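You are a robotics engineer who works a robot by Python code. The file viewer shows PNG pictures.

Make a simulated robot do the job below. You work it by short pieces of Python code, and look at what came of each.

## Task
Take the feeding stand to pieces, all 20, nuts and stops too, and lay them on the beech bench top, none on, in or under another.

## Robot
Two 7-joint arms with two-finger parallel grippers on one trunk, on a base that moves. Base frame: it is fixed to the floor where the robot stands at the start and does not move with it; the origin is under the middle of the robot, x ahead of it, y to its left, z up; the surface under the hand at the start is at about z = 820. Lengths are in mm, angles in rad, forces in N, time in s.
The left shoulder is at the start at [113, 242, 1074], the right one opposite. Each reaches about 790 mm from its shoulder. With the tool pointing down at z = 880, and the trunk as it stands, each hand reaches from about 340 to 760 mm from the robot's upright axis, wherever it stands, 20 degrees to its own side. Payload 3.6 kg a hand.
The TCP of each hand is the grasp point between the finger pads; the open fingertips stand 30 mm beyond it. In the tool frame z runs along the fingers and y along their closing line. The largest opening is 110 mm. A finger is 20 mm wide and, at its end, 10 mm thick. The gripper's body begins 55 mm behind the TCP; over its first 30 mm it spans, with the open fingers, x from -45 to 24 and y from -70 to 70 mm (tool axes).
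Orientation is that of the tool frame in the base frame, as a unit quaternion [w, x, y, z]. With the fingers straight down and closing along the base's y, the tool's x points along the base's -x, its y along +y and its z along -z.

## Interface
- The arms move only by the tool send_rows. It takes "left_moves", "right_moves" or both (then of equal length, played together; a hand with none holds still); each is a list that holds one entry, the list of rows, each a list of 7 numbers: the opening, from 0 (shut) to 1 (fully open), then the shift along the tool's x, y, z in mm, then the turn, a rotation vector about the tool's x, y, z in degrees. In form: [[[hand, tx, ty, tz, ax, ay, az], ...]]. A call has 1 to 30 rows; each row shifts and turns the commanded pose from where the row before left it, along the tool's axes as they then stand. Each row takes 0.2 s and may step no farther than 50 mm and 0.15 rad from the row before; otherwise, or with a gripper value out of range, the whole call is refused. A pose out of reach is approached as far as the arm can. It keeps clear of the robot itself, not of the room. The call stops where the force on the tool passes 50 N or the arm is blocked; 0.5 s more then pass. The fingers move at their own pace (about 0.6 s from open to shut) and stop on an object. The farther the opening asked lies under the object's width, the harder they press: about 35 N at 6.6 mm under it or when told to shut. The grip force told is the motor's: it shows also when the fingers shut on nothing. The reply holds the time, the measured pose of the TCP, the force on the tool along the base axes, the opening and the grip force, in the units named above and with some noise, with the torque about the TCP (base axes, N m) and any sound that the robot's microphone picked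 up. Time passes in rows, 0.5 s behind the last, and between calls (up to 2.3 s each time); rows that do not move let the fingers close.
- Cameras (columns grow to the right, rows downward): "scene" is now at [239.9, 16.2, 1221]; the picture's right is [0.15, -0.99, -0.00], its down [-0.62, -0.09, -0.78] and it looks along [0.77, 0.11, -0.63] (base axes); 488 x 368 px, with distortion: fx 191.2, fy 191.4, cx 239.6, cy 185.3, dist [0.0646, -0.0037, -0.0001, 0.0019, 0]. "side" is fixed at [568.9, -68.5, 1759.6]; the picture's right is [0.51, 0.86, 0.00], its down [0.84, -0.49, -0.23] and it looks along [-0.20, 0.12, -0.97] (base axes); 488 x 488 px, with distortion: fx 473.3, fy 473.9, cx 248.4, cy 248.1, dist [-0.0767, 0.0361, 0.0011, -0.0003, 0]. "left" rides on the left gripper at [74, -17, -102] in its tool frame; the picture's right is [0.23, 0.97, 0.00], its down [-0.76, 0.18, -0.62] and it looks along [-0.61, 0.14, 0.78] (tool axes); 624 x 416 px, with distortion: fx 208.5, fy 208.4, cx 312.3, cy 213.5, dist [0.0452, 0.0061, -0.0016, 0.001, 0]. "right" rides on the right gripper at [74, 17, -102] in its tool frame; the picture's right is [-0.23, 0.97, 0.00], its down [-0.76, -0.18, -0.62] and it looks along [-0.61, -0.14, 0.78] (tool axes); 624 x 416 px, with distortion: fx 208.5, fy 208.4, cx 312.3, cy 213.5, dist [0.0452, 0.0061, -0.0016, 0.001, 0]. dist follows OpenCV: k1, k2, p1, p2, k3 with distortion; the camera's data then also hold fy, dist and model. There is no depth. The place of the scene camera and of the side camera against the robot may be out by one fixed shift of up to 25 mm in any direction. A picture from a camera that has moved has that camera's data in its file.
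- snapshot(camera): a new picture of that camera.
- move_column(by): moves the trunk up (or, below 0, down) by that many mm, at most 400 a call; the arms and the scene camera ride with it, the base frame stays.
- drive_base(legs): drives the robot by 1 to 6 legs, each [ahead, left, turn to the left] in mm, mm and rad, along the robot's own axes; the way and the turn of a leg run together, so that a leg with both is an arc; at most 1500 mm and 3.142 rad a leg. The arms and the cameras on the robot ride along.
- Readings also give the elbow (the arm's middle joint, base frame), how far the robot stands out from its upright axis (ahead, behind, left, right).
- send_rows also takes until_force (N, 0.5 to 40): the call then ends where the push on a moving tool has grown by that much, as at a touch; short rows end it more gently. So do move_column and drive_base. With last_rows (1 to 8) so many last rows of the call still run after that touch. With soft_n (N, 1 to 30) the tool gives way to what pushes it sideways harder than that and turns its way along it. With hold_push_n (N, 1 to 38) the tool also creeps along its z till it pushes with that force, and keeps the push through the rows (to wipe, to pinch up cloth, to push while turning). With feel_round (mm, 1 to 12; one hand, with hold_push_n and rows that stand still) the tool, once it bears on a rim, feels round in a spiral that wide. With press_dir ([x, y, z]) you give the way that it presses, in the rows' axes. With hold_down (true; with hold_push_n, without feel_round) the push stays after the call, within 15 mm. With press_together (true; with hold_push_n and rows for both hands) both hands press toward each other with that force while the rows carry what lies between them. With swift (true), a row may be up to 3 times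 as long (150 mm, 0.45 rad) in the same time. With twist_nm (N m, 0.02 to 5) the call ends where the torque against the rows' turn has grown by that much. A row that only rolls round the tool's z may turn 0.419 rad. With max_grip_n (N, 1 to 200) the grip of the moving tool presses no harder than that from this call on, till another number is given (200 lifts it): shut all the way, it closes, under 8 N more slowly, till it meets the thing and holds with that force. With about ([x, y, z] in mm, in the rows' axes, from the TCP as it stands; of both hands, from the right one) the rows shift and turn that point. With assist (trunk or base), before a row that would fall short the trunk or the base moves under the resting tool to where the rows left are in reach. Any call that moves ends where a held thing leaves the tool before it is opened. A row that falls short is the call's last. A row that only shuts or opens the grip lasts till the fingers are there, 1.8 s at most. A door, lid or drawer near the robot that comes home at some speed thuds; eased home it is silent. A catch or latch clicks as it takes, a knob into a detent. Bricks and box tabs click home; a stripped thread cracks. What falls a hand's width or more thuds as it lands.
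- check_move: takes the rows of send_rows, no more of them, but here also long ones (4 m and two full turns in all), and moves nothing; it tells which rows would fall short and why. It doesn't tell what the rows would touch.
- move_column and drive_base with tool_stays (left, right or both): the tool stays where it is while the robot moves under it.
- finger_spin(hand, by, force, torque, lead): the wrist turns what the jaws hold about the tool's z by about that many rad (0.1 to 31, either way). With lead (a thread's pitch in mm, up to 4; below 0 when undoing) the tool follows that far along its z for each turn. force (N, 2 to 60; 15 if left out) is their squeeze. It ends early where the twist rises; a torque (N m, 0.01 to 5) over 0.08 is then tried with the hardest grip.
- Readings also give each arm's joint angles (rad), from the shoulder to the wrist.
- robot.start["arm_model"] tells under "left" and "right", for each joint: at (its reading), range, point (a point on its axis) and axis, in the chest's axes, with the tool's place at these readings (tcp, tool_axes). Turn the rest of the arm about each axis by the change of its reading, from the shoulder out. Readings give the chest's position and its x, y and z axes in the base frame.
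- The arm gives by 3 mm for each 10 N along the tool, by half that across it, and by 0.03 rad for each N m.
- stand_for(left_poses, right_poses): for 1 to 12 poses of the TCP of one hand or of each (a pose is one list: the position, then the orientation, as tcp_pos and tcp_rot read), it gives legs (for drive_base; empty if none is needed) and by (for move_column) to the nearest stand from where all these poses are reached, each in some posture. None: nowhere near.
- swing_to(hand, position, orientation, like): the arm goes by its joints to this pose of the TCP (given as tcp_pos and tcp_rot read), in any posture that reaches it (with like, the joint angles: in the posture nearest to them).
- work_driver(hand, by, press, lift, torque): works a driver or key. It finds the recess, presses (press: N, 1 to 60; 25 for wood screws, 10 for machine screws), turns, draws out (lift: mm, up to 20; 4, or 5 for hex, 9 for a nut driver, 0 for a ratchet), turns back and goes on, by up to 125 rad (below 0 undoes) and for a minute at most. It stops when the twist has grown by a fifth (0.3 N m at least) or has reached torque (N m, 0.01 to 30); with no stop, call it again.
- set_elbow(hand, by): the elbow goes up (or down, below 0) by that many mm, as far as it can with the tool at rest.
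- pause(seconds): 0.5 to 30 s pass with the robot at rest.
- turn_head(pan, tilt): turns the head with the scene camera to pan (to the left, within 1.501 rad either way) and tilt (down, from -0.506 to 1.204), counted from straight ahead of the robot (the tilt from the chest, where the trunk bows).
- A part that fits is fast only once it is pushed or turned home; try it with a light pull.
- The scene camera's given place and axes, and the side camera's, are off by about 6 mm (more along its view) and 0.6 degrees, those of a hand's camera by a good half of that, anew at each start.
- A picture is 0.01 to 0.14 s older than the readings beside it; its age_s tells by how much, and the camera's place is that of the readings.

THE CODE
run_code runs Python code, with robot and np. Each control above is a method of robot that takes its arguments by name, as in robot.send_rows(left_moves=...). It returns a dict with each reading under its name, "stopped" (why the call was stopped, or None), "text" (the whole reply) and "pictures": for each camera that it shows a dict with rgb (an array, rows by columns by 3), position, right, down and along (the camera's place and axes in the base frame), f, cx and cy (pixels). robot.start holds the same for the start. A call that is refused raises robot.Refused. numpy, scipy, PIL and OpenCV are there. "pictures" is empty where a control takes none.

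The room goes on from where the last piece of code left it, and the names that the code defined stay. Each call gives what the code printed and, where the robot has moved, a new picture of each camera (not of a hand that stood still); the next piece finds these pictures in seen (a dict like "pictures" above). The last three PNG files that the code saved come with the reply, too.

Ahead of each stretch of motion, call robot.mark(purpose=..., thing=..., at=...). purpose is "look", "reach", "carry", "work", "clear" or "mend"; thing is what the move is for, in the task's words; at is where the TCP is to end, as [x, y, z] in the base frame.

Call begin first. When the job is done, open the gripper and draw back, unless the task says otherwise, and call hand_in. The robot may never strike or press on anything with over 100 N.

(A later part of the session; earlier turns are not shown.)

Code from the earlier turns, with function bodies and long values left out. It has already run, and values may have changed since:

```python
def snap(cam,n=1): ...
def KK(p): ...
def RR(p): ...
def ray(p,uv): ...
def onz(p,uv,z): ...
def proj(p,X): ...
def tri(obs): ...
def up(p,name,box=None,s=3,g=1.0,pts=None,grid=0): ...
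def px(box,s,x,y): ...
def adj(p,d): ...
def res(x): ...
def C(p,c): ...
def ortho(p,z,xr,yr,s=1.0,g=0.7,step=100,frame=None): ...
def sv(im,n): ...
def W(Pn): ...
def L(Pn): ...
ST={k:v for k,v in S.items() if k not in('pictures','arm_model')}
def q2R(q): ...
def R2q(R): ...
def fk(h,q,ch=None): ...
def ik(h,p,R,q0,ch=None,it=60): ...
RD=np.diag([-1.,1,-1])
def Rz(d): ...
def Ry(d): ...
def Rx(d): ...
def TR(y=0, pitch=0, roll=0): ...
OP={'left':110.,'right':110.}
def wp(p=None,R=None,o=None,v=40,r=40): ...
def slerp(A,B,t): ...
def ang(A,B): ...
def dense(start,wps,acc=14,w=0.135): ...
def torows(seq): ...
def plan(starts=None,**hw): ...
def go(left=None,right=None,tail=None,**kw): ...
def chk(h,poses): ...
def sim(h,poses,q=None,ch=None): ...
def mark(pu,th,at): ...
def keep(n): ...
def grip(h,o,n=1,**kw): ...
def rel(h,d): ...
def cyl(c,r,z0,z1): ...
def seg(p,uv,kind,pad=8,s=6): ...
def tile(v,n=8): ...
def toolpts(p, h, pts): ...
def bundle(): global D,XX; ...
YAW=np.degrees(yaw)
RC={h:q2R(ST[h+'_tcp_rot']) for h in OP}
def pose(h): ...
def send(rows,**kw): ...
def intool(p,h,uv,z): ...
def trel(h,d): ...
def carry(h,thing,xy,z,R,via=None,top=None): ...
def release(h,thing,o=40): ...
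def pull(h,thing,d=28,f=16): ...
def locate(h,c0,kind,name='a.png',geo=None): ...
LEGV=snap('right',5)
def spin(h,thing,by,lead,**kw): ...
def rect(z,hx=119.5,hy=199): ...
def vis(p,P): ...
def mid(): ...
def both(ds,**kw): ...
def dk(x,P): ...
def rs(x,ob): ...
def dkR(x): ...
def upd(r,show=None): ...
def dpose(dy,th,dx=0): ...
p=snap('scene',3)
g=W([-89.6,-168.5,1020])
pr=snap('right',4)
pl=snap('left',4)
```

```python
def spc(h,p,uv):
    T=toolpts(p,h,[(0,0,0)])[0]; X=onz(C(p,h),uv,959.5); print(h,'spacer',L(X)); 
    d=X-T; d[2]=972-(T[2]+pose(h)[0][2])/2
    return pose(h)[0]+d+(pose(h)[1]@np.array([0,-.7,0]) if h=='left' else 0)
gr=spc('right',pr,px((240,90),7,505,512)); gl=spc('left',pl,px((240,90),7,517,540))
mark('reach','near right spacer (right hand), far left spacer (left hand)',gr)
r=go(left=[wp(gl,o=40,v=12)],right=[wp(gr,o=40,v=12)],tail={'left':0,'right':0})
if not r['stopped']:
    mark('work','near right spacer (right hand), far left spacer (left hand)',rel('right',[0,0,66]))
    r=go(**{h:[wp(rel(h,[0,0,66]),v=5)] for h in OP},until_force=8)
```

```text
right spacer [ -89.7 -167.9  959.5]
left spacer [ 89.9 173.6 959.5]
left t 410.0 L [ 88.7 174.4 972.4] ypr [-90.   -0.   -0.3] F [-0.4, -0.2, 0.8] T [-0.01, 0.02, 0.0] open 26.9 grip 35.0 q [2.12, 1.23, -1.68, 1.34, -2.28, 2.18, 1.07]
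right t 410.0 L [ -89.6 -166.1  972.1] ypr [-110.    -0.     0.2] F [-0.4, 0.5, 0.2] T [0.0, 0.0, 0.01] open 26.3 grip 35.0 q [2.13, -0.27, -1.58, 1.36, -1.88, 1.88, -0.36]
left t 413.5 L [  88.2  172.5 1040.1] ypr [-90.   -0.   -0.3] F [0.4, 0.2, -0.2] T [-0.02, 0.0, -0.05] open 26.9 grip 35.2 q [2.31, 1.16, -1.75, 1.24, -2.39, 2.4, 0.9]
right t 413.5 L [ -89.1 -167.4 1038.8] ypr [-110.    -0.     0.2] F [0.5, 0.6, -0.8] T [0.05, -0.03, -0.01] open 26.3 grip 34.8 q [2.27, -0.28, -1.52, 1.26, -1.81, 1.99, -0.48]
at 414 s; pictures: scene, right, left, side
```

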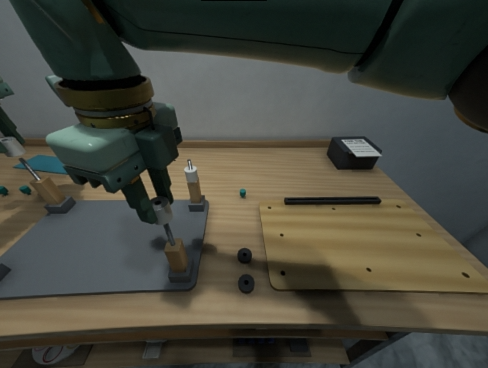

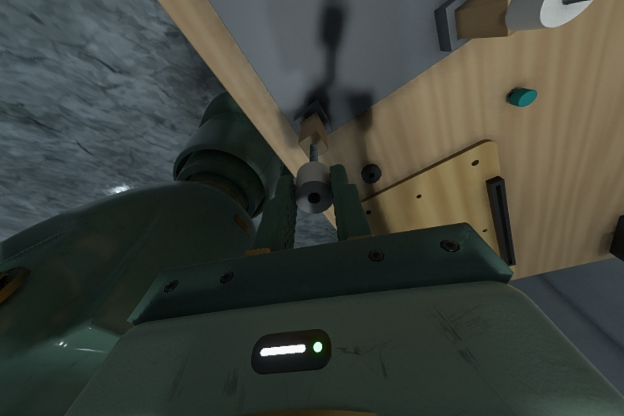

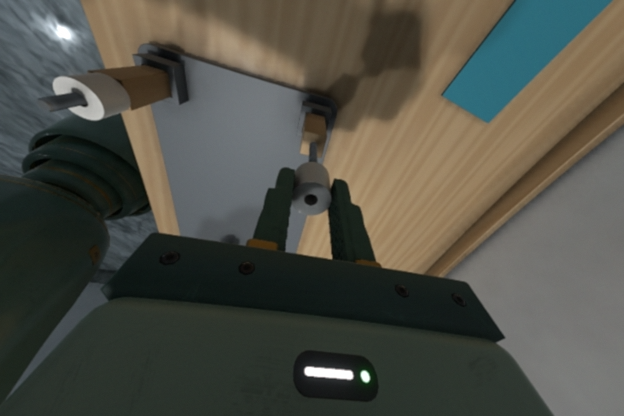

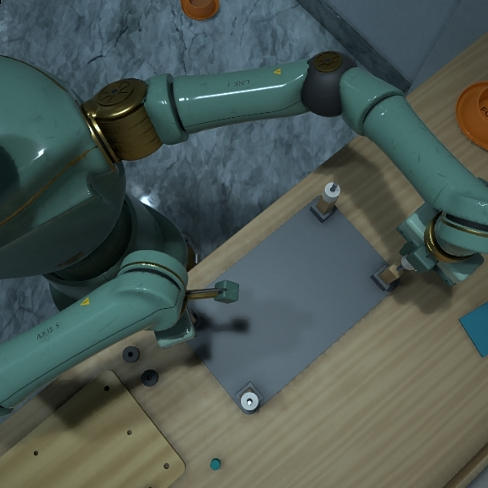

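```python
LEGS={'NL':(-89,174),'FL':(90,174),'NR':(-89.6,-169),'FR':(89.5,-168.5)}
def segd(P,a,b):
    t=np.clip((P-a)@(b-a)/((b-a)@(b-a)),0,1); return np.linalg.norm(P-a-t[:,None]*(b-a),axis=1)
def boxd(Q,lo,hi): return np.linalg.norm(np.maximum(0,np.maximum(np.array(lo)-Q,Q-np.array(hi))),axis=1)
def clear(h,seq,skip=(),q=None,ch=None,quiet=False):
    q=np.array(ST[h+'_joint angles'] if q is None else q); best={}; em=0; s=-1 if h=='left' else 1; low=1e9
    for i,(p,R,o) in enumerate(seq):
        q,e=ik(h,p,R,q,ch); em=max(em,e); pts=fk(h,q,ch)[2]; low=min(low,pts[3][2]-58,pts[5][2]-55)
        for n,xy in LEGS.items():
            P=W([[*xy,z] for z in range(832,983,10)]); Q=(P-p)@R; rr=np.where(P[:,2]<960,17,5)
            ds={'upper':segd(P,pts[1],pts[3])-58,'fore':segd(P,pts[3],pts[5])-55,'wrist':segd(P,pts[5],p-R[:,2]*125)-45,'body':boxd(Q,(-48,-62,-125),(26,62,-50)),'cam':boxd(Q,(20,17*s-22,-135),(108,17*s+24,-88))}
            if n not in skip: ds['fing']=boxd(Q,(-10,-o/2-17,-55),(10,o/2+17,30))
            for k,d in ds.items():
                m=(d-rr).min()
                if m<best.get(n,(1e9,))[0]: best[n]=(round(float(m)),k,i)
    if not quiet: print(h,best,'ikerr %.3f'%em,'low',round(low),np.round(q,2).tolist())
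    return min([v[0] for v in best.values()] or [999]),q,em
def gosafe(minc=20,skip=(),kw={},**hw):
    rows,seq=plan(**hw); ok=True
    for h in seq: ok&=clear(h,seq[h],skip)[0]>=minc
    n=len(next(iter(rows.values()))); k=int(np.ceil(n/29)); idx=sorted(set(list(range(0,n+1,k))+[n]))
    t=robot.check_move(**{h+'_moves':[torows([seq[h][i] for i in idx])] for h in rows})['text']; print(n,t)
    if ok and 'every row' in t: return send(rows,**kw)
    print('NOT MOVED'); return {'stopped':'not moved'}
def touch(h,z): return go(**{h:[wp(rel(h,[0,0,z-6-pose(h)[0][2]]),v=2.5)]},until_force=2.5)
mark('carry','near right spacer (right hand), far left spacer (left hand)',W([15,-290,861]))
r=gosafe(skip=('FL','NR'),left=[wp(W([160,60,1035]),TR(235),v=35,r=50),wp(W([165,60,871]),v=30)],right=[wp(W([15,-290,1038]),TR(-85),v=35,r=50),wp(W([15,-290,871]),v=30)])
if not r['stopped']:
    mark('carry','far left spacer',W([165,60,861])); touch('left',861)
    mark('carry','near right spacer',W([15,-290,861])); touch('right',861)
```

```text
left {'NL': (31, 'upper', 12), 'FL': (52, 'body', 10), 'NR': (219, 'upper', 12), 'FR': (165, 'body', 10)} ikerr 0.000 low 1006 [1.81, 0.89, -1.58, 1.14, -2.17, 1.87, 0.77]
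right {'NL': (275, 'cam', 0), 'FL': (305, 'cam', 0), 'NR': (75, 'cam', 12), 'FR': (28, 'cam', 12)} ikerr 0.000 low 1006 [1.94, -0.0, -1.77, 1.32, -1.93, 1.69, -1.03]
12 every row is in reach
left t 416.4 L [167.6  62.4 868.6] ypr [-125.1    0.1    0.2] F [0.5, 0.4, 0.3] T [0.0, -0.02, -0.02] open 26.9 grip 35.0 q [1.8, 0.89, -1.57, 1.12, -2.17, 1.86, 0.77]
right t 416.4 L [  15.4 -289.6  870.3] ypr [-85.2   0.2  -0. ] F [0.8, 0.3, -0.7] T [-0.04, 0.01, -0.02] open 26.3 grip 34.8 q [1.93, -0.01, -1.76, 1.31, -1.94, 1.7, -1.03]
left t 417.8 L [166.4  60.8 863.2] ypr [-125.1    0.1    0.2] F [-0.1, -0.3, 0.1] T [-0.02, 0.01, 0.01] open 26.9 grip 34.8 q [1.78, 0.89, -1.57, 1.12, -2.16, 1.84, 0.78]
  stopped: stopped in row 5 (left hand): the force on the tool changed by as much as was asked; the commanded pose now lies on the row's line, as far along as the tool got []
right t 419.4 L [  13.6 -289.   864.1] ypr [-85.2   0.2  -0.1] F [0.1, 0.7, -0.6] T [-0.02, -0.03, -0.03] open 26.3 grip 35.0 q [1.92, -0.01, -1.76, 1.32, -1.95, 1.69, -1.03]
  stopped: stopped in row 5 (right hand): the force on the tool changed by as much as was asked; the commanded pose now lies on the row's line, as far along as the tool got []
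at 419 s; pictures: scene, right, left, side
```

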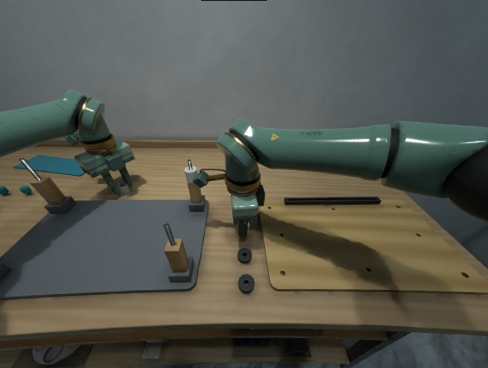

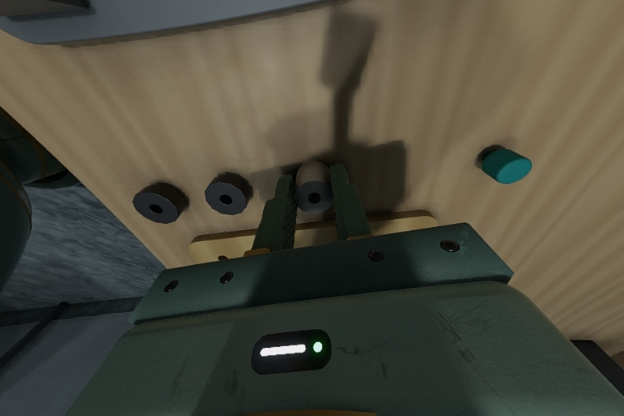

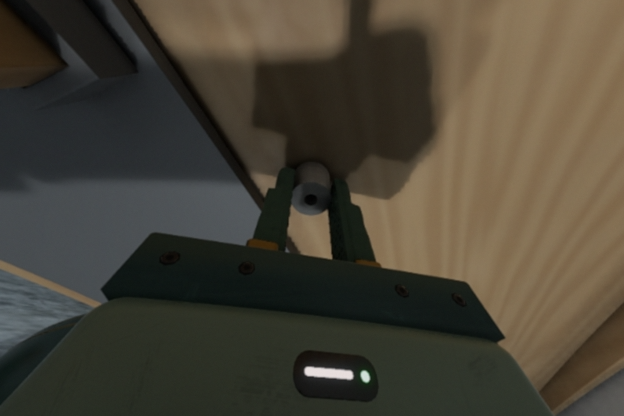

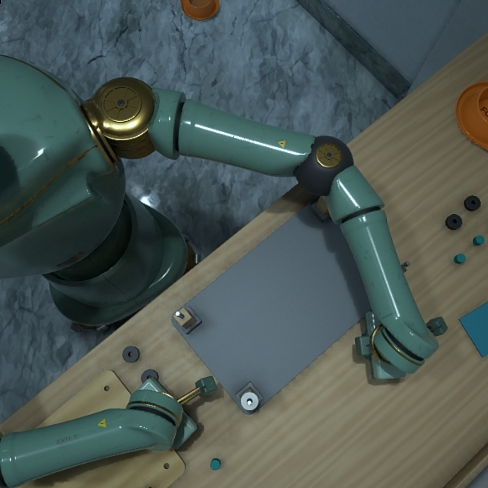

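```python
mark('clear','spacers',rel('right',[0,0,50]))
send({h:[[x/110,0,0,0,0,0,0] for x in (26,31,37,44)] for h in OP})
g=W([89,-168,1015]); mark('reach','far right spacer',W([89,-168,972]))
r=gosafe(skip=('FR',),left=[wp(rel('left',[0,0,182]),v=35,r=60),wp(W([89,-168,1045]),TR(225),v=38,r=20),wp(g,v=14)],
   right=[wp(rel('right',[0,0,45]),v=25,r=20),wp(W([0,-390,950]),v=40,r=40),wp(W([-5,-430,1030]),v=20)])
pl=snap('left',4); up(pl,'b.png',(240,90,400,220),7,0.6,pts=proj(C(pl,'left'),cyl(g,13.5,931,959.5)[::3]))
```

```text
left t 420.9 L [166.1  60.9 863. ] ypr [-125.     0.1   -0.1] F [-0.3, 0.8, 0.0] T [0.02, 0.02, 0.0] open 44.5 grip 0.1 q [1.78, 0.89, -1.57, 1.12, -2.16, 1.85, 0.77]
right t 420.9 L [  15.6 -288.3  862.9] ypr [-85.1   0.1  -0.3] F [-0.6, -1.2, 0.1] T [0.0, 0.0, -0.02] open 44.4 grip 0.0 q [1.92, -0.01, -1.77, 1.31, -1.95, 1.69, -1.03]
left {'NL': (28, 'upper', 0), 'FL': (52, 'body', 0), 'NR': (126, 'body', 15), 'FR': (78, 'body', 15)} ikerr 0.000 low 998 [2.05, 0.58, -1.5, 1.45, -2.2, 2.23, 1.05]
right {'NL': (349, 'cam', 0), 'FL': (337, 'cam', 2), 'NR': (75, 'cam', 1), 'FR': (26, 'cam', 0)} ikerr 0.001 low 998 [2.27, 0.39, -1.72, 1.56, -1.81, 1.96, -1.32]
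15 every row is in reach
left t 424.4 L [  88.9 -167.9 1016.1] ypr [-134.9    0.1    0.2] F [0.1, 0.5, 0.6] T [-0.02, 0.03, -0.01] open 44.5 grip 0.2 q [2.06, 0.59, -1.51, 1.46, -2.18, 2.22, 1.06]
right t 424.4 L [  -7.3 -431.1 1030.7] ypr [-85.2   0.1  -0.2] F [-0.3, 0.4, -1.3] T [0.03, -0.01, 0.0] open 44.4 grip 0.1 q [2.28, 0.4, -1.74, 1.56, -1.79, 1.95, -1.32]
at 424 s; pictures: scene, right, left, side, b.png
```

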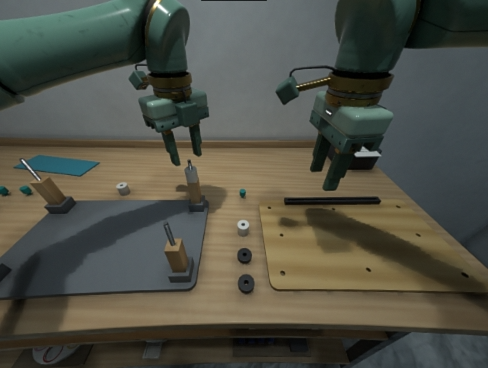

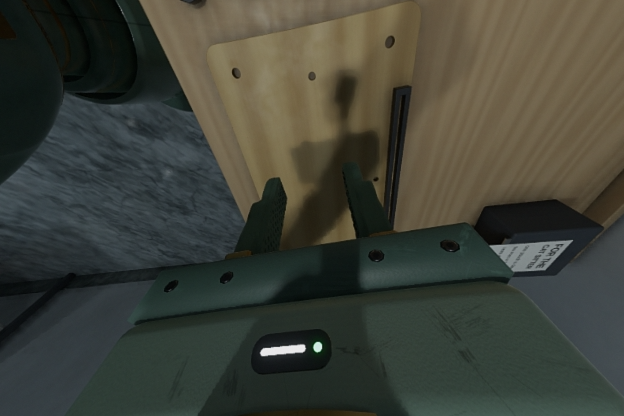

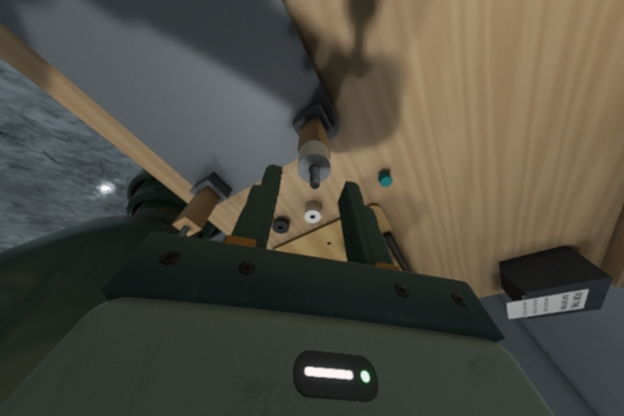

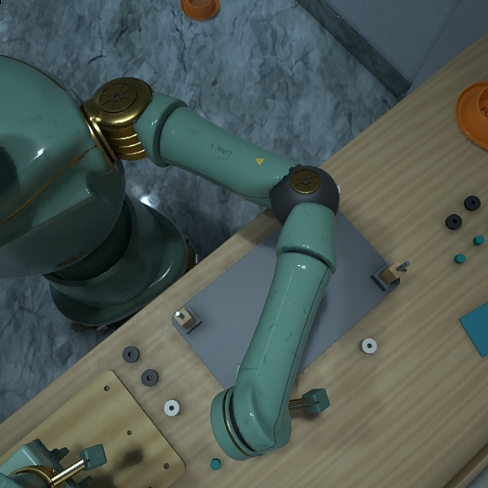

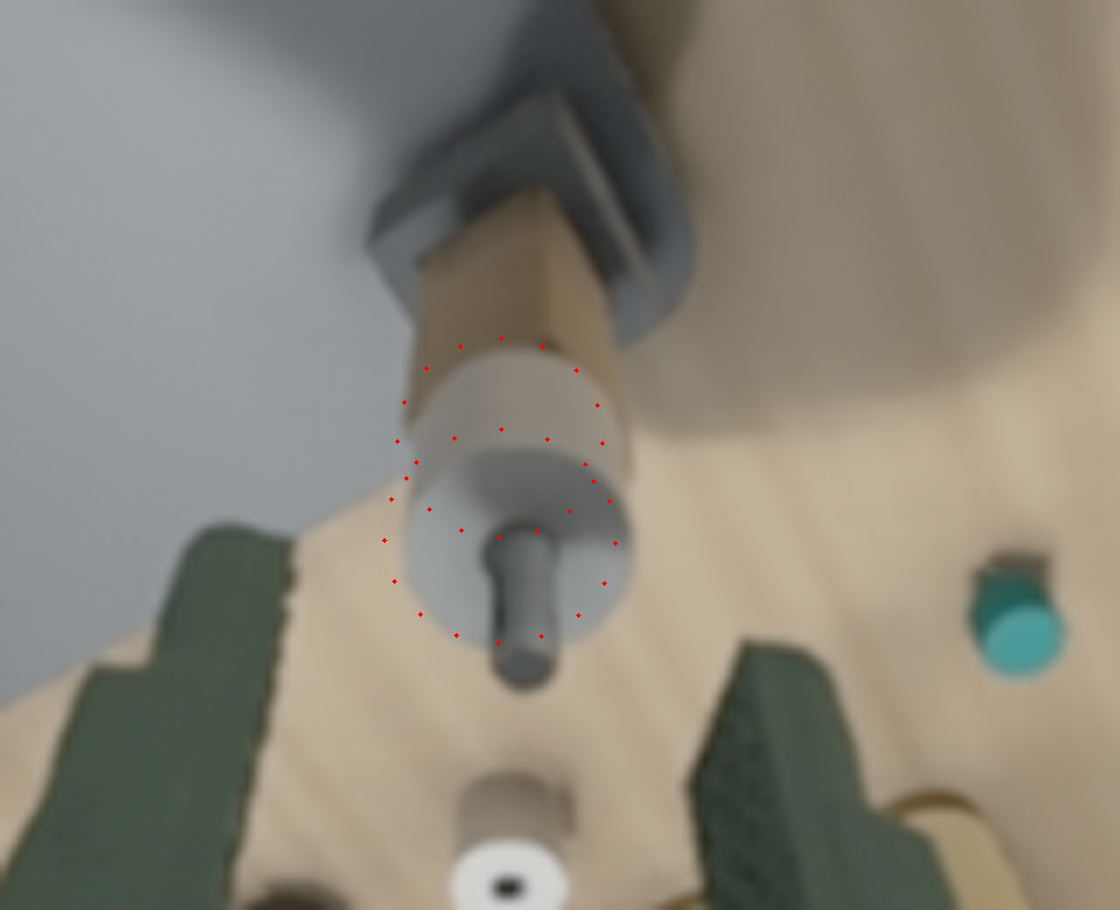

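```python
gl=spc('left',pl,px((240,90),7,520,552))
r=go(left=[wp(gl,o=40,v=12)],tail={'left':0})
mark('work','far right spacer',rel('left',[0,0,66]))
r=go(left=[wp(rel('left',[0,0,66]),v=5)],until_force=8)
opts=[((165,-60),225),((78,-288),185),((165,-50),250)]
for xy,y in opts:
    rows,seq=plan(left=[wp(W([*xy,1038]),TR(y),v=35,r=45),wp(W([*xy,862]),v=30)]); clear('left',seq['left'],('FR',))
```

```text
left spacer [  90.4 -170.3  959.5]
left t 426.3 L [  89.4 -168.2  971.7] ypr [-134.9    0.1    0.2] F [-0.3, 1.2, 0.5] T [0.0, -0.04, -0.02] open 26.8 grip 35.1 q [1.96, 0.6, -1.5, 1.5, -2.2, 2.13, 1.13]
left t 429.6 L [  90.2 -168.1 1039. ] ypr [-134.9    0.1    0.1] F [0.3, -0.8, 0.5] T [0.01, 0.01, -0.02] open 26.8 grip 35.3 q [2.12, 0.56, -1.53, 1.41, -2.16, 2.25, 1.02]
left {'NL': (51, 'upper', 12), 'FL': (116, 'fore', 12), 'NR': (143, 'body', 0), 'FR': (65, 'body', 10)} ikerr 0.000 low 997 [1.78, 0.7, -1.56, 1.19, -2.19, 1.86, 0.86]
left {'NL': (147, 'upper', 0), 'FL': (195, 'upper', 13), 'NR': (64, 'fore', 13), 'FR': (37, 'fore', 13)} ikerr 0.000 low 997 [1.78, 0.29, -1.58, 1.34, -2.2, 1.87, 0.71]
left {'NL': (43, 'upper', 12), 'FL': (109, 'fore', 12), 'NR': (143, 'body', 0), 'FR': (72, 'body', 10)} ikerr 0.000 low 997 [1.74, 0.71, -1.5, 1.2, -2.25, 1.9, 1.26]
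at 430 s; pictures: scene, left, side
```

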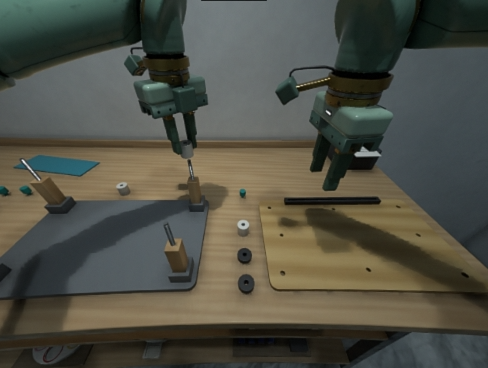

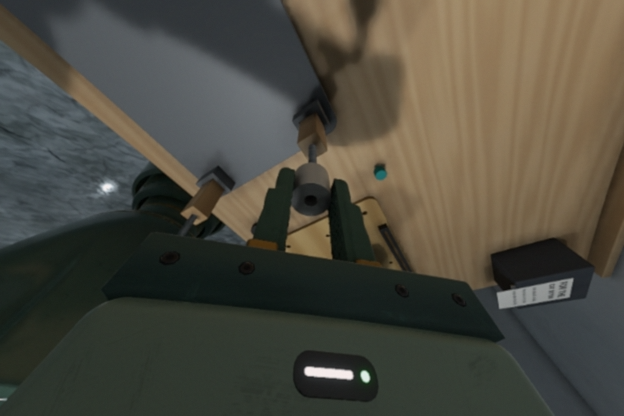

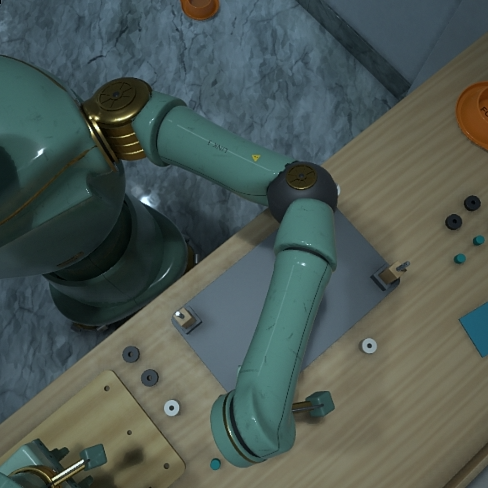

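```python
mark('carry','far right spacer',W([165,-60,862]))
r=gosafe(skip=('FR',),left=[wp(W([165,-60,1038]),TR(225),v=35,r=45),wp(W([165,-60,871]),v=30)])
def touched(r): return bool(r['stopped']) and 'as much as was asked' in r['stopped']
if not r['stopped'] and touched(touch('left',862)):
    release('left','far right spacer',44)
    g=W([-88,174,1015]); mark('reach','near left spacer',W([-88,174,972]))
    r=gosafe(skip=('NL',),left=[wp(rel('left',[0,0,182]),v=35,r=70),wp(W([-88,174,1045]),TR(180),v=38,r=20),wp(g,v=14)])
    pl=snap('left',4); up(pl,'b.png',(240,90,400,220),7,0.6,pts=proj(C(pl,'left'),cyl(g,13.5,931,959.5)[::3]))
```

```text
left {'NL': (55, 'upper', 12), 'FL': (119, 'fore', 12), 'NR': (143, 'body', 0), 'FR': (65, 'body', 10)} ikerr 0.000 low 1006 [1.8, 0.7, -1.56, 1.2, -2.19, 1.88, 0.85]
12 every row is in reach
left t 432.3 L [165.2 -59.  870.7] ypr [-134.9   -0.4    0.1] F [0.6, -1.1, -0.4] T [-0.02, 0.02, -0.07] open 26.8 grip 34.8 q [1.78, 0.7, -1.54, 1.2, -2.22, 1.89, 0.85]
left t 433.9 L [164.6 -61.5 864.1] ypr [-134.9   -0.4    0.1] F [-0.3, -0.1, -0.6] T [0.04, 0.03, -0.04] open 26.8 grip 34.9 q [1.77, 0.7, -1.54, 1.2, -2.22, 1.87, 0.86]
  stopped: stopped in row 6 (left hand): the force on the tool changed by as much as was asked; the commanded pose now lies on the row's line, as far along as the tool got []
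left t 435.3 L [165.6 -61.2 862.1] ypr [-134.9   -0.3    0. ] F [-0.2, -0.1, 0.2] T [0.02, 0.0, 0.0] open 44.4 grip 0.0 q [1.77, 0.7, -1.54, 1.19, -2.22, 1.87, 0.86]
left {'NL': (51, 'upper', 0), 'FL': (95, 'fing', 11), 'NR': (178, 'fore', 0), 'FR': (64, 'body', 0)} ikerr 0.001 low 997 [1.78, 1.73, -1.09, 2.02, -2.39, 2.54, -0.53]
18 left hand would fall short: row 15, 16 (row 15: joint 1, 6 at its end (1 is at the shoulder); short by 18.0 mm and 0.035 rad; another posture of the arm reaches the last pose; with assist the robot looks for a place from which the rows are in reach)
NOT MOVED
Traceback (most recent call last):
  File "code63", line 9, in <module>
    pl=snap('left',4); up(pl,'b.png',(240,90,400,220),7,0.6,pts=proj(C(pl,'left'),cyl(g,13.5,931,959.5)[::3]))
                       ~~^^^^^^^^^^^^^^^^^^^^^^^^^^^^^^^^^^^^^^^^^^^^^^^^^^^^^^^^^^^^^^^^^^^^^^^^^^^^^^^^^^^^^
  File "code2", line 37, in up
    cv2.circle(im,(int(round((u-box[0]+.5)*s-.5)),int(round((v-box[1]+.5)*s-.5))),2,(255,0,0),-1)
    ~~~~~~~~~~^^^^^^^^^^^^^^^^^^^^^^^^^^^^^^^^^^^^^^^^^^^^^^^^^^^^^^^^^^^^^^^^^^^^^^^^^^^^^^^^^^^
cv2.error: OpenCV(4.12.0) :-1: error: (-5:Bad argument) in function 'circle'
> Overload resolution failed:
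>  - Can't parse 'center'. Sequence item with index 0 has a wrong type
>  - Can't parse 'center'. Sequence item with index 0 has a wrong type
at 435 s; pictures: scene, left, side
```

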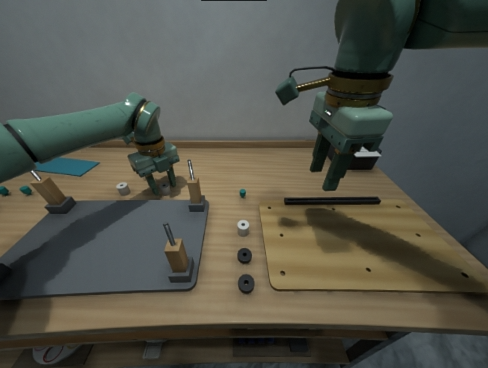

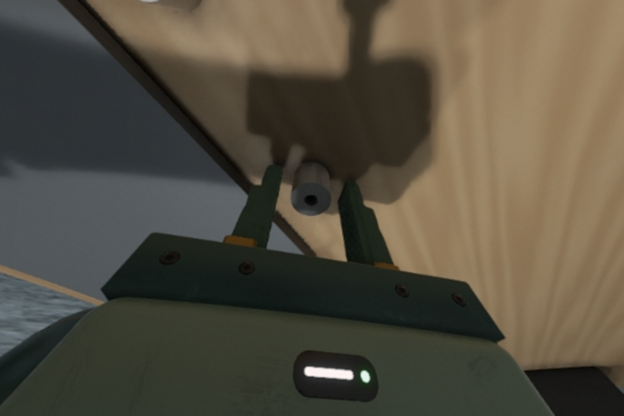

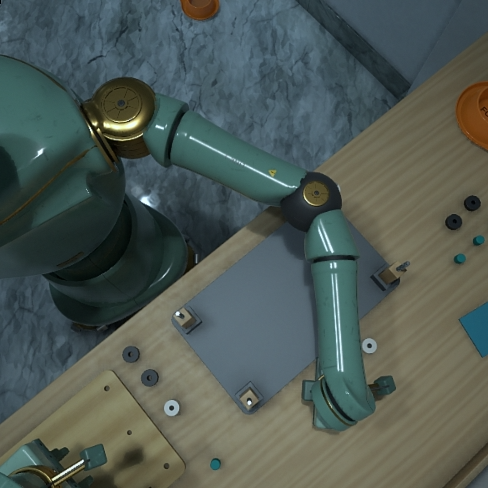

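```python
def TL(phi,hd=0): return Rz(YAW+hd)@Rx(-phi)@Rz(90)@RD
ZG=900
def leggrip(n,phi,back=0,dz=0,xy=None):
    R=TL(phi); return W([*(xy or LEGS[n]),ZG+dz])-R[:,2]*(25+back),R
def leglay(x,phi,dz=0,y=370,hd=0):
    R=TL(phi-90,hd); return W([x,y,832+dz])-R[:,2]*25,R
for s in (0,150,290):
  sh=Rz(YAW)@np.array([0,s,0.])
  for phi in (55,70):
    print('---- s',s,'phi',phi)
    ps=[(rel('left',[0,0,182])+sh,TR(225)),(W([-88,174,1045]),TR(160)),(W([-88,174,972]),TR(160)),(W([165,0,1040]),TR(180)),(W([165,0,862]),TR(180)),(W([100,50,1040]),TR(150)),(W([-88,260,1040]),TL(20))]
    for n,x in zip(['NL','FL','NR','FR'],[-125,-70,-15,40]):
        ps+=[leggrip(n,phi,50),leggrip(n,phi),leggrip(n,phi,0,60),leglay(x,phi,60),leglay(x,phi)]
    ps=[(p-sh,R) for p,R in ps]
    for a,b in((0,12),):
        try: chk('left',ps[a:b])
        except robot.Refused as ex: print(ex)
    for k in range(1,4): chk('left',ps[:2]+ps[6:7]+ps[7+5*k:12+5*k])
```

```text
---- s 0 phi 55
left hand would fall short: row 2 (row 2: joint 1, 6 at its end (1 is at the shoulder); short by 37.0 mm and 0.122 rad; another posture of the arm reaches the last pose; with assist the robot looks for a place from which the rows are in reach)
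left hand would fall short: row 2, 3, 4 (row 2: joint 1, 6 at its end (1 is at the shoulder); short by 37.0 mm and 0.122 rad; another posture of the arm reaches the last pose; with assist the robot looks for a place from which the rows are in reach)
left hand would fall short: row 2, 3 (row 2: joint 1, 6 at its end (1 is at the shoulder); short by 37.0 mm and 0.122 rad; another posture of the arm reaches the last pose; with assist the robot looks for a place from which the rows are in reach)
left hand would fall short: row 2, 3 (row 2: joint 1, 6 at its end (1 is at the shoulder); short by 37.0 mm and 0.122 rad; another posture of the arm reaches the last pose; with assist the robot looks for a place from which the rows are in reach)
---- s 0 phi 70
left hand would fall short: row 2 (row 2: joint 1, 6 at its end (1 is at the shoulder); short by 37.0 mm and 0.122 rad; another posture of the arm reaches the last pose; with assist the robot looks for a place from which the rows are in reach)
left hand would fall short: row 2, 3, 4, 5, 6, 7 (row 2: joint 1, 6 at its end (1 is at the shoulder); short by 37.0 mm and 0.122 rad; another posture of the arm reaches the last pose; with assist the robot looks for a place from which the rows are in reach)
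left hand would fall short: row 2, 3 (row 2: joint 1, 6 at its end (1 is at the shoulder); short by 37.0 mm and 0.122 rad; another posture of the arm reaches the last pose; with assist the robot looks for a place from which the rows are in reach)
left hand would fall short: row 2, 3 (row 2: joint 1, 6 at its end (1 is at the shoulder); short by 37.0 mm and 0.122 rad; another posture of the arm reaches the last pose; with assist the robot looks for a place from which the rows are in reach)
---- s 150 phi 55
every row is in reach
left hand would fall short: row 7 (row 7: joint 5 at its end (1 is at the shoulder); short by 19.0 mm and 0.122 rad; another posture of the arm reaches the last pose; with assist the robot looks for a place from which the rows are in reach)
every row is in reach
every row is in reach
---- s 150 phi 70
every row is in reach
every row is in reach
every row is in reach
every row is in reach
---- s 290 phi 55
left hand would fall short: row 11 (row 11: joint 4 at its end (1 is at the shoulder); short by 11.0 mm and 0.087 rad; another posture of the arm reaches the last pose; with assist the robot looks for a place from which the rows are in reach)
every row is in reach
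every row is in reach
every row is in reach
---- s 290 phi 70
every row is in reach
every row is in reach
every row is in reach
every row is in reach
at 435 s; pictures: scene, side
```

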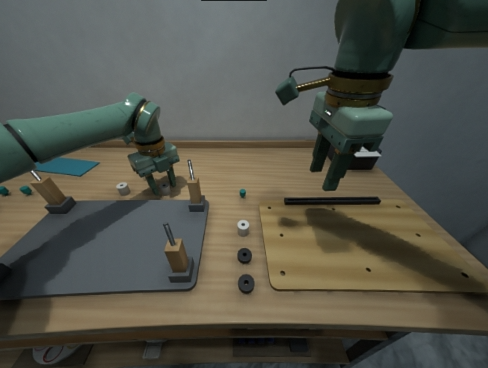

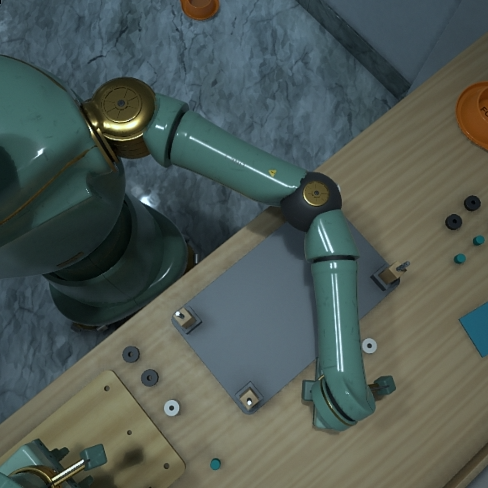

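```python
s=250; sh=Rz(YAW)@np.array([0,s,0.]); ch=(np.array(ST['chest position'])+sh,np.array(ST['chest axes']).T)
phi=68
ps=[(W([-88,174,1045]),TR(160)),(W([-88,174,972]),TR(160)),(W([165,0,1040]),TR(180)),(W([165,0,862]),TR(180)),(W([100,50,1040]),TR(150)),(W([-88,260,1040]),TL(20))]
for n,x in zip(['NL','FL','NR','FR'],[-120,-68,-16,36]):
    ps+=[leggrip(n,phi),leglay(x,phi,60),leglay(x,phi)]
q=sim('left',ps,ch=ch)
```

```text
[ -88.  174. 1045.] [2.26, 1.07, -1.47, 2.22, -1.94, 2.28, 0.21] err 0.000 0.000 elbow [-164.1  441.3 1153.9] wrist [ -88.1  174.  1235. ]
[-88. 174. 972.] [2.07, 1.12, -1.51, 2.33, -2.02, 2.09, 0.34] err 0.000 0.000 elbow [-164.1  450.  1119.1] wrist [ -88.1  174.  1162. ]
[ 165.    0. 1040.] [2.14, 0.09, -1.71, 0.62, -2.07, 2.19, -0.06] err 0.001 0.000 elbow [ -68.   161.  1169.6] wrist [ 164.8   -0.  1230. ]
[165.   0. 862.] [1.8, 0.2, -1.62, 0.86, -2.13, 1.83, 0.25] err 0.000 0.000 elbow [ -50.9  192.1 1068.9] wrist [ 164.9   -0.  1052. ]
[ 100.   50. 1040.] [2.19, 0.45, -1.67, 1.3, -2.01, 2.13, -0.24] err 0.000 0.000 elbow [ -74.   275.9 1179.7] wrist [  99.9   50.  1230. ]
[ -88.  260. 1040.] [2.27, 1.52, -1.51, 2.18, -1.73, 2.08, -1.33] err 0.000 0.000 elbow [-274.5  511.4 1098.9] wrist [ -88.2  325.  1218.5]
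[-89.  197.2 909.4] [2.0, 1.7, -2.08, 2.17, -0.76, 1.0, -1.86] err 0.001 0.000 elbow [-323.6  522.1 1062.1] wrist [-89.1 373.3 980.5]
[-120.   360.6  915.2] [1.81, 1.62, -1.49, 2.46, -2.72, 2.49, -1.58] err 0.000 0.000 elbow [-297.5  518.  1080.5] wrist [-120.1  289.5 1091.3]
[-120.   360.6  855.2] [1.7, 1.6, -1.65, 2.45, -2.71, 2.2, -1.34] err 0.000 0.000 elbow [-293.7  517.2 1073.9] wrist [-120.1  289.5 1031.3]
[ 90.  197.2 909.4] [1.54, 1.18, -1.49, 1.43, -0.78, 1.31, -1.97] err 0.000 0.000 elbow [-179.3  462.1 1039.4] wrist [ 89.9 373.3 980.6]
[-68.  360.6 915.2] [2.08, 1.49, -1.79, 2.27, -2.69, 2.43, -1.59] err 0.000 0.000 elbow [-259.   507.  1086.2] wrist [ -68.1  289.5 1091.3]
[-68.  360.6 855.2] [1.93, 1.47, -1.85, 2.26, -2.65, 2.16, -1.37] err 0.000 0.000 elbow [-255.2  505.7 1076.3] wrist [ -68.1  289.5 1031.3]
[ -89.6 -145.8  909.4] [1.32, 0.58, -1.36, 2.13, -2.25, 0.62, -0.04] err 0.000 0.000 elbow [-98.8 317.9 948.8] wrist [-89.7  30.4 980.4]
[-16.  360.6 915.2] [2.25, 1.35, -2.0, 2.07, -2.57, 2.27, -1.54] err 0.000 0.000 elbow [-223.6  490.7 1106.5] wrist [ -16.1  289.5 1091.3]
[-16.  360.6 855.2] [2.08, 1.34, -2.01, 2.06, -2.55, 2.05, -1.36] err 0.000 0.000 elbow [-217.5  488.7 1090.7] wrist [ -16.1  289.5 1031.3]
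[  89.5 -145.3  909.4] [1.39, 0.42, -1.19, 1.4, -1.42, 0.82, -1.09] err 0.000 0.000 elbow [-77.6 266.6 962.6] wrist [ 89.3  30.8 980.5]
[ 36.  360.6 915.2] [2.29, 1.2, -2.1, 1.85, -2.44, 2.11, -1.52] err 0.000 0.000 elbow [-189.4  467.8 1126.4] wrist [  35.9  289.5 1091.3]
[ 36.  360.6 855.2] [2.12, 1.19, -2.08, 1.84, -2.43, 1.93, -1.38] err 0.000 0.000 elbow [-181.8  465.6 1104.6] wrist [  35.9  289.5 1031.3]
at 435 s; pictures: none, as the robot has not moved
```

```python
mark('reach','near left spacer',W([-88,174,972]))
r=gosafe(left=[wp(rel('left',[0,0,182]),v=35,r=70),wp(W([-88,-76,1045]),TR(165),v=38)])
if not r['stopped']:
    hd=ST['robot x, y, heading'][2]; d=Rz(-np.degrees(hd))@sh
    r=upd(robot.drive_base(legs=[[float(d[0]),float(d[1]),0.0]]),['left','right']); print(ST['robot x, y, heading'])
    for h in RC: RC[h]=slerp(Rz(np.degrees(ST['robot x, y, heading'][2]-hd))@RC[h],q2R(ST[h+'_tcp_rot']),0.4)
    pl=snap('left',4); up(pl,'b.png',(240,80,400,210),7,0.6,pts=vis(C(pl,'left'),cyl(W([-88,174,0]),13.5,931,959.5)[::3]))
```

```text
left {'NL': (51, 'upper', 0), 'FL': (116, 'fore', 0), 'NR': (57, 'fing', 15), 'FR': (64, 'body', 0)} ikerr 0.000 low 997 [2.27, 1.07, -1.48, 2.22, -1.93, 2.27, 0.3]
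15 every row is in reach
left t 438.6 L [ -89.8  -76.4 1045.2] ypr [164.9  -0.1  -0.1] F [-0.3, -0.5, -0.3] T [-0.03, 0.02, -0.02] open 44.4 grip 0.0 q [2.28, 1.07, -1.49, 2.22, -1.92, 2.27, 0.3]
left t 440.7 L [ -86.4  174.4 1046.7] ypr [164.9  -0.1  -0. ] F [0.6, -0.4, 0.3] T [0.02, 0.01, -0.02] open 44.4 grip 0.2 q [2.28, 1.07, -1.49, 2.22, -1.92, 2.27, 0.3]
right t 440.7 L [  -5.5 -182.9 1030.2] ypr [-85.2   0.1  -0.2] F [-0.5, -0.6, 1.0] T [0.03, 0.0, 0.02] open 44.4 grip 0.1 q [2.28, 0.4, -1.74, 1.56, -1.79, 1.95, -1.32]
[5.6, -41.7, -0.002]
at 441 s; pictures: scene, right, left, side, b.png
```

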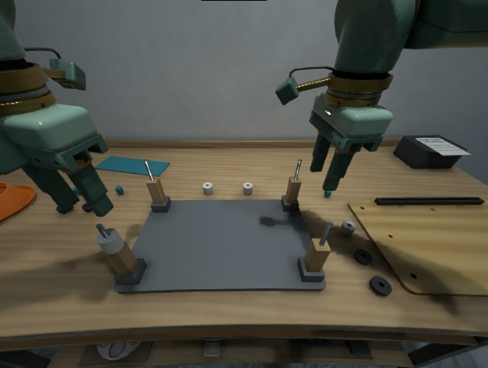

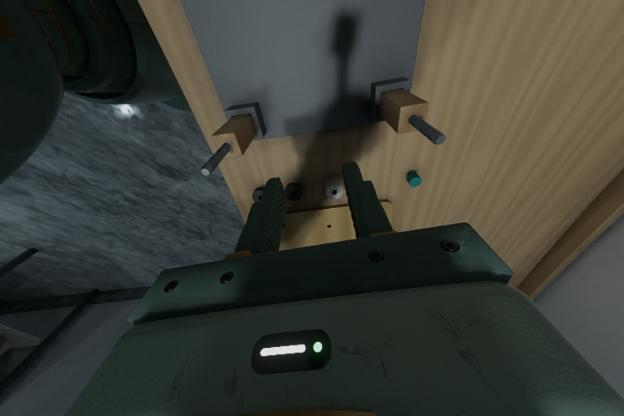

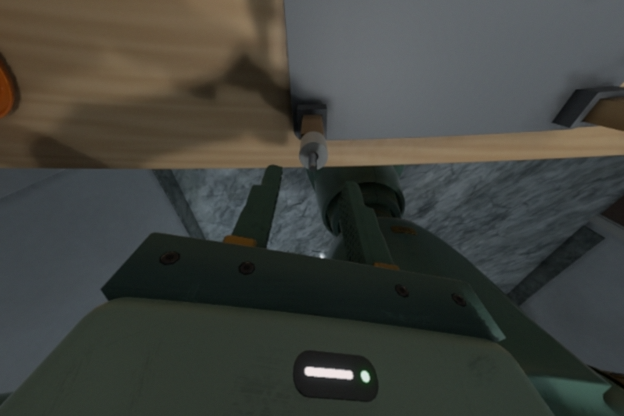

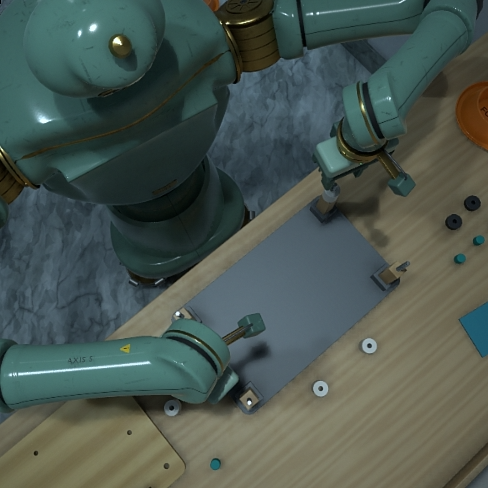

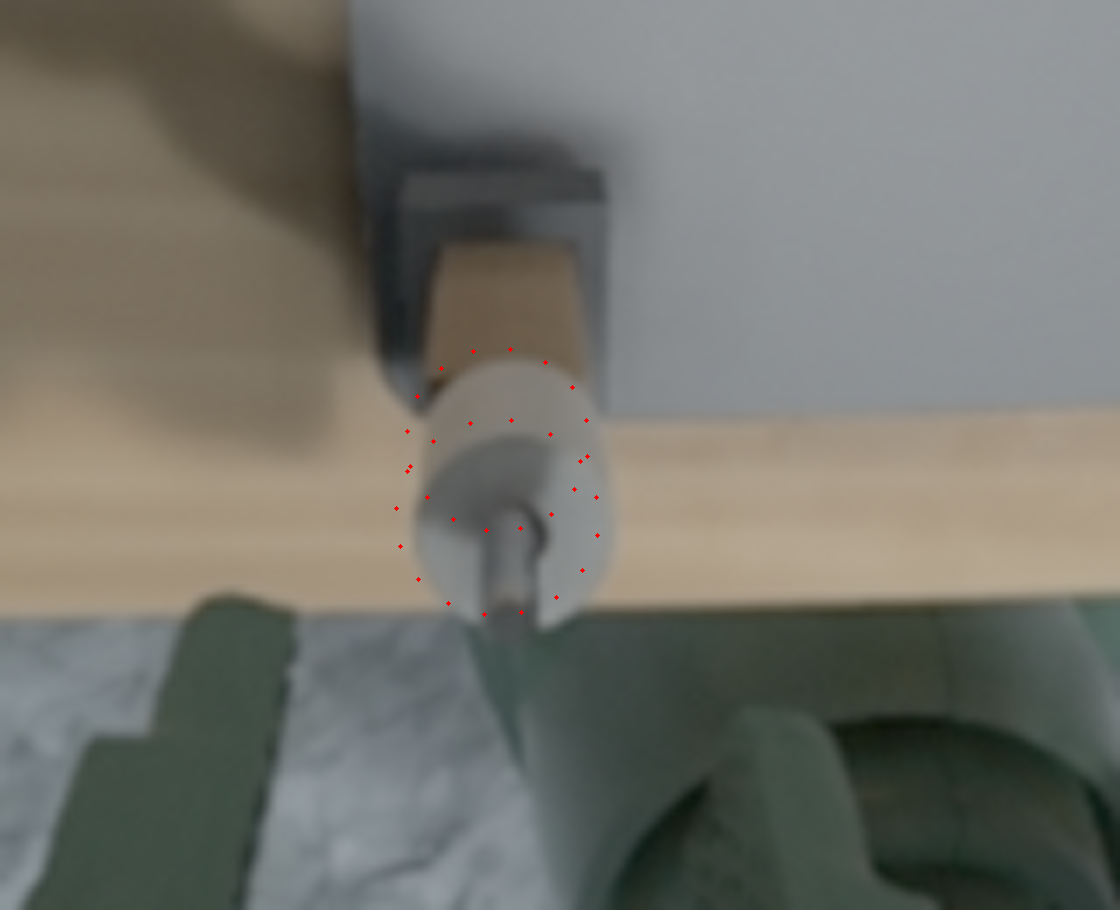

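```python
keep('legs0'); LS={c:snap(c,4) for c in ['scene','right','side']}
gl=spc('left',pl,px((240,80),7,515,534))
r=go(left=[wp(gl,o=40,v=15)],tail={'left':0})
mark('work','near left spacer',rel('left',[0,0,66]))
r=go(left=[wp(rel('left',[0,0,66]),v=5)],until_force=8)
if not r['stopped'] and 24<ST['left_opening']<29:
    mark('carry','near left spacer',W([100,298,862]))
    r=gosafe(skip=('NL',),left=[wp(W([100,298,1038]),TR(135),v=35,r=50),wp(W([100,298,871]),v=30)])
    if not r['stopped']: r=touch('left',862)
def legpts(xy,z0=846,z1=930.5,a=12): return W([[xy[0]+i*a,xy[1]+j*a,z] for i in(-1,1) for j in(-1,1) for z in(z0,z1)]+[[*xy,982.5]]+[[xy[0]+i*18,xy[1]+j*18,z] for i in(-1,1) for j in(-1,1) for z in(828,z0)])
allp=np.vstack([legpts(v) for v in LEGS.values()])
up(LS['right'],'a.png',(190,65,460,185),7,0.6,pts=vis(C(LS['right'],'right'),allp))
up(LS['scene'],'b.png',(90,150,350,300),7,0.6,pts=vis(C(LS['scene'],'scene'),allp))
up(LEGV,'c.png',(0,80,260,416),3,0.45,pts=vis(C(LEGV,'right'),legpts((89.2,-171.6))))
```

```text
left spacer [-89.8 171.6 959.5]
left t 442.8 L [-89.9 173.7 972.7] ypr [164.8  -0.1  -0. ] F [-0.2, 0.3, 0.4] T [-0.03, 0.0, 0.01] open 26.5 grip 34.7 q [2.09, 1.12, -1.52, 2.34, -2.0, 2.09, 0.43]
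left t 446.2 L [ -87.7  173.  1038.3] ypr [164.8  -0.1  -0. ] F [-0.4, -0.5, -0.8] T [0.01, -0.02, 0.0] open 26.5 grip 34.9 q [2.24, 1.08, -1.47, 2.24, -1.94, 2.26, 0.32]
left {'NL': (101, 'body', 0), 'FL': (47, 'body', 14), 'NR': (290, 'body', 0), 'FR': (333, 'body', 0)} ikerr 0.001 low 1006 [1.93, 1.08, -1.76, 1.54, -2.07, 1.77, -0.72]
14 every row is in reach
left t 449.5 L [ 97.2 299.1 870.7] ypr [135.3   0.1   0. ] F [-1.4, 0.1, -0.7] T [-0.01, -0.01, 0.03] open 26.5 grip 34.8 q [1.93, 1.09, -1.77, 1.55, -2.07, 1.77, -0.7]
left t 451.1 L [ 97.7 297.9 862.7] ypr [135.3   0.1   0. ] F [-1.3, 0.2, -0.4] T [-0.01, 0.03, 0.02] open 26.5 grip 34.9 q [1.92, 1.08, -1.77, 1.55, -2.07, 1.75, -0.7]
  stopped: stopped in row 6 (left hand): the force on the tool changed by as much as was asked; the commanded pose now lies on the row's line, as far along as the tool got []
at 451 s; pictures: scene, left, side, a.png, b.png, c.png
```

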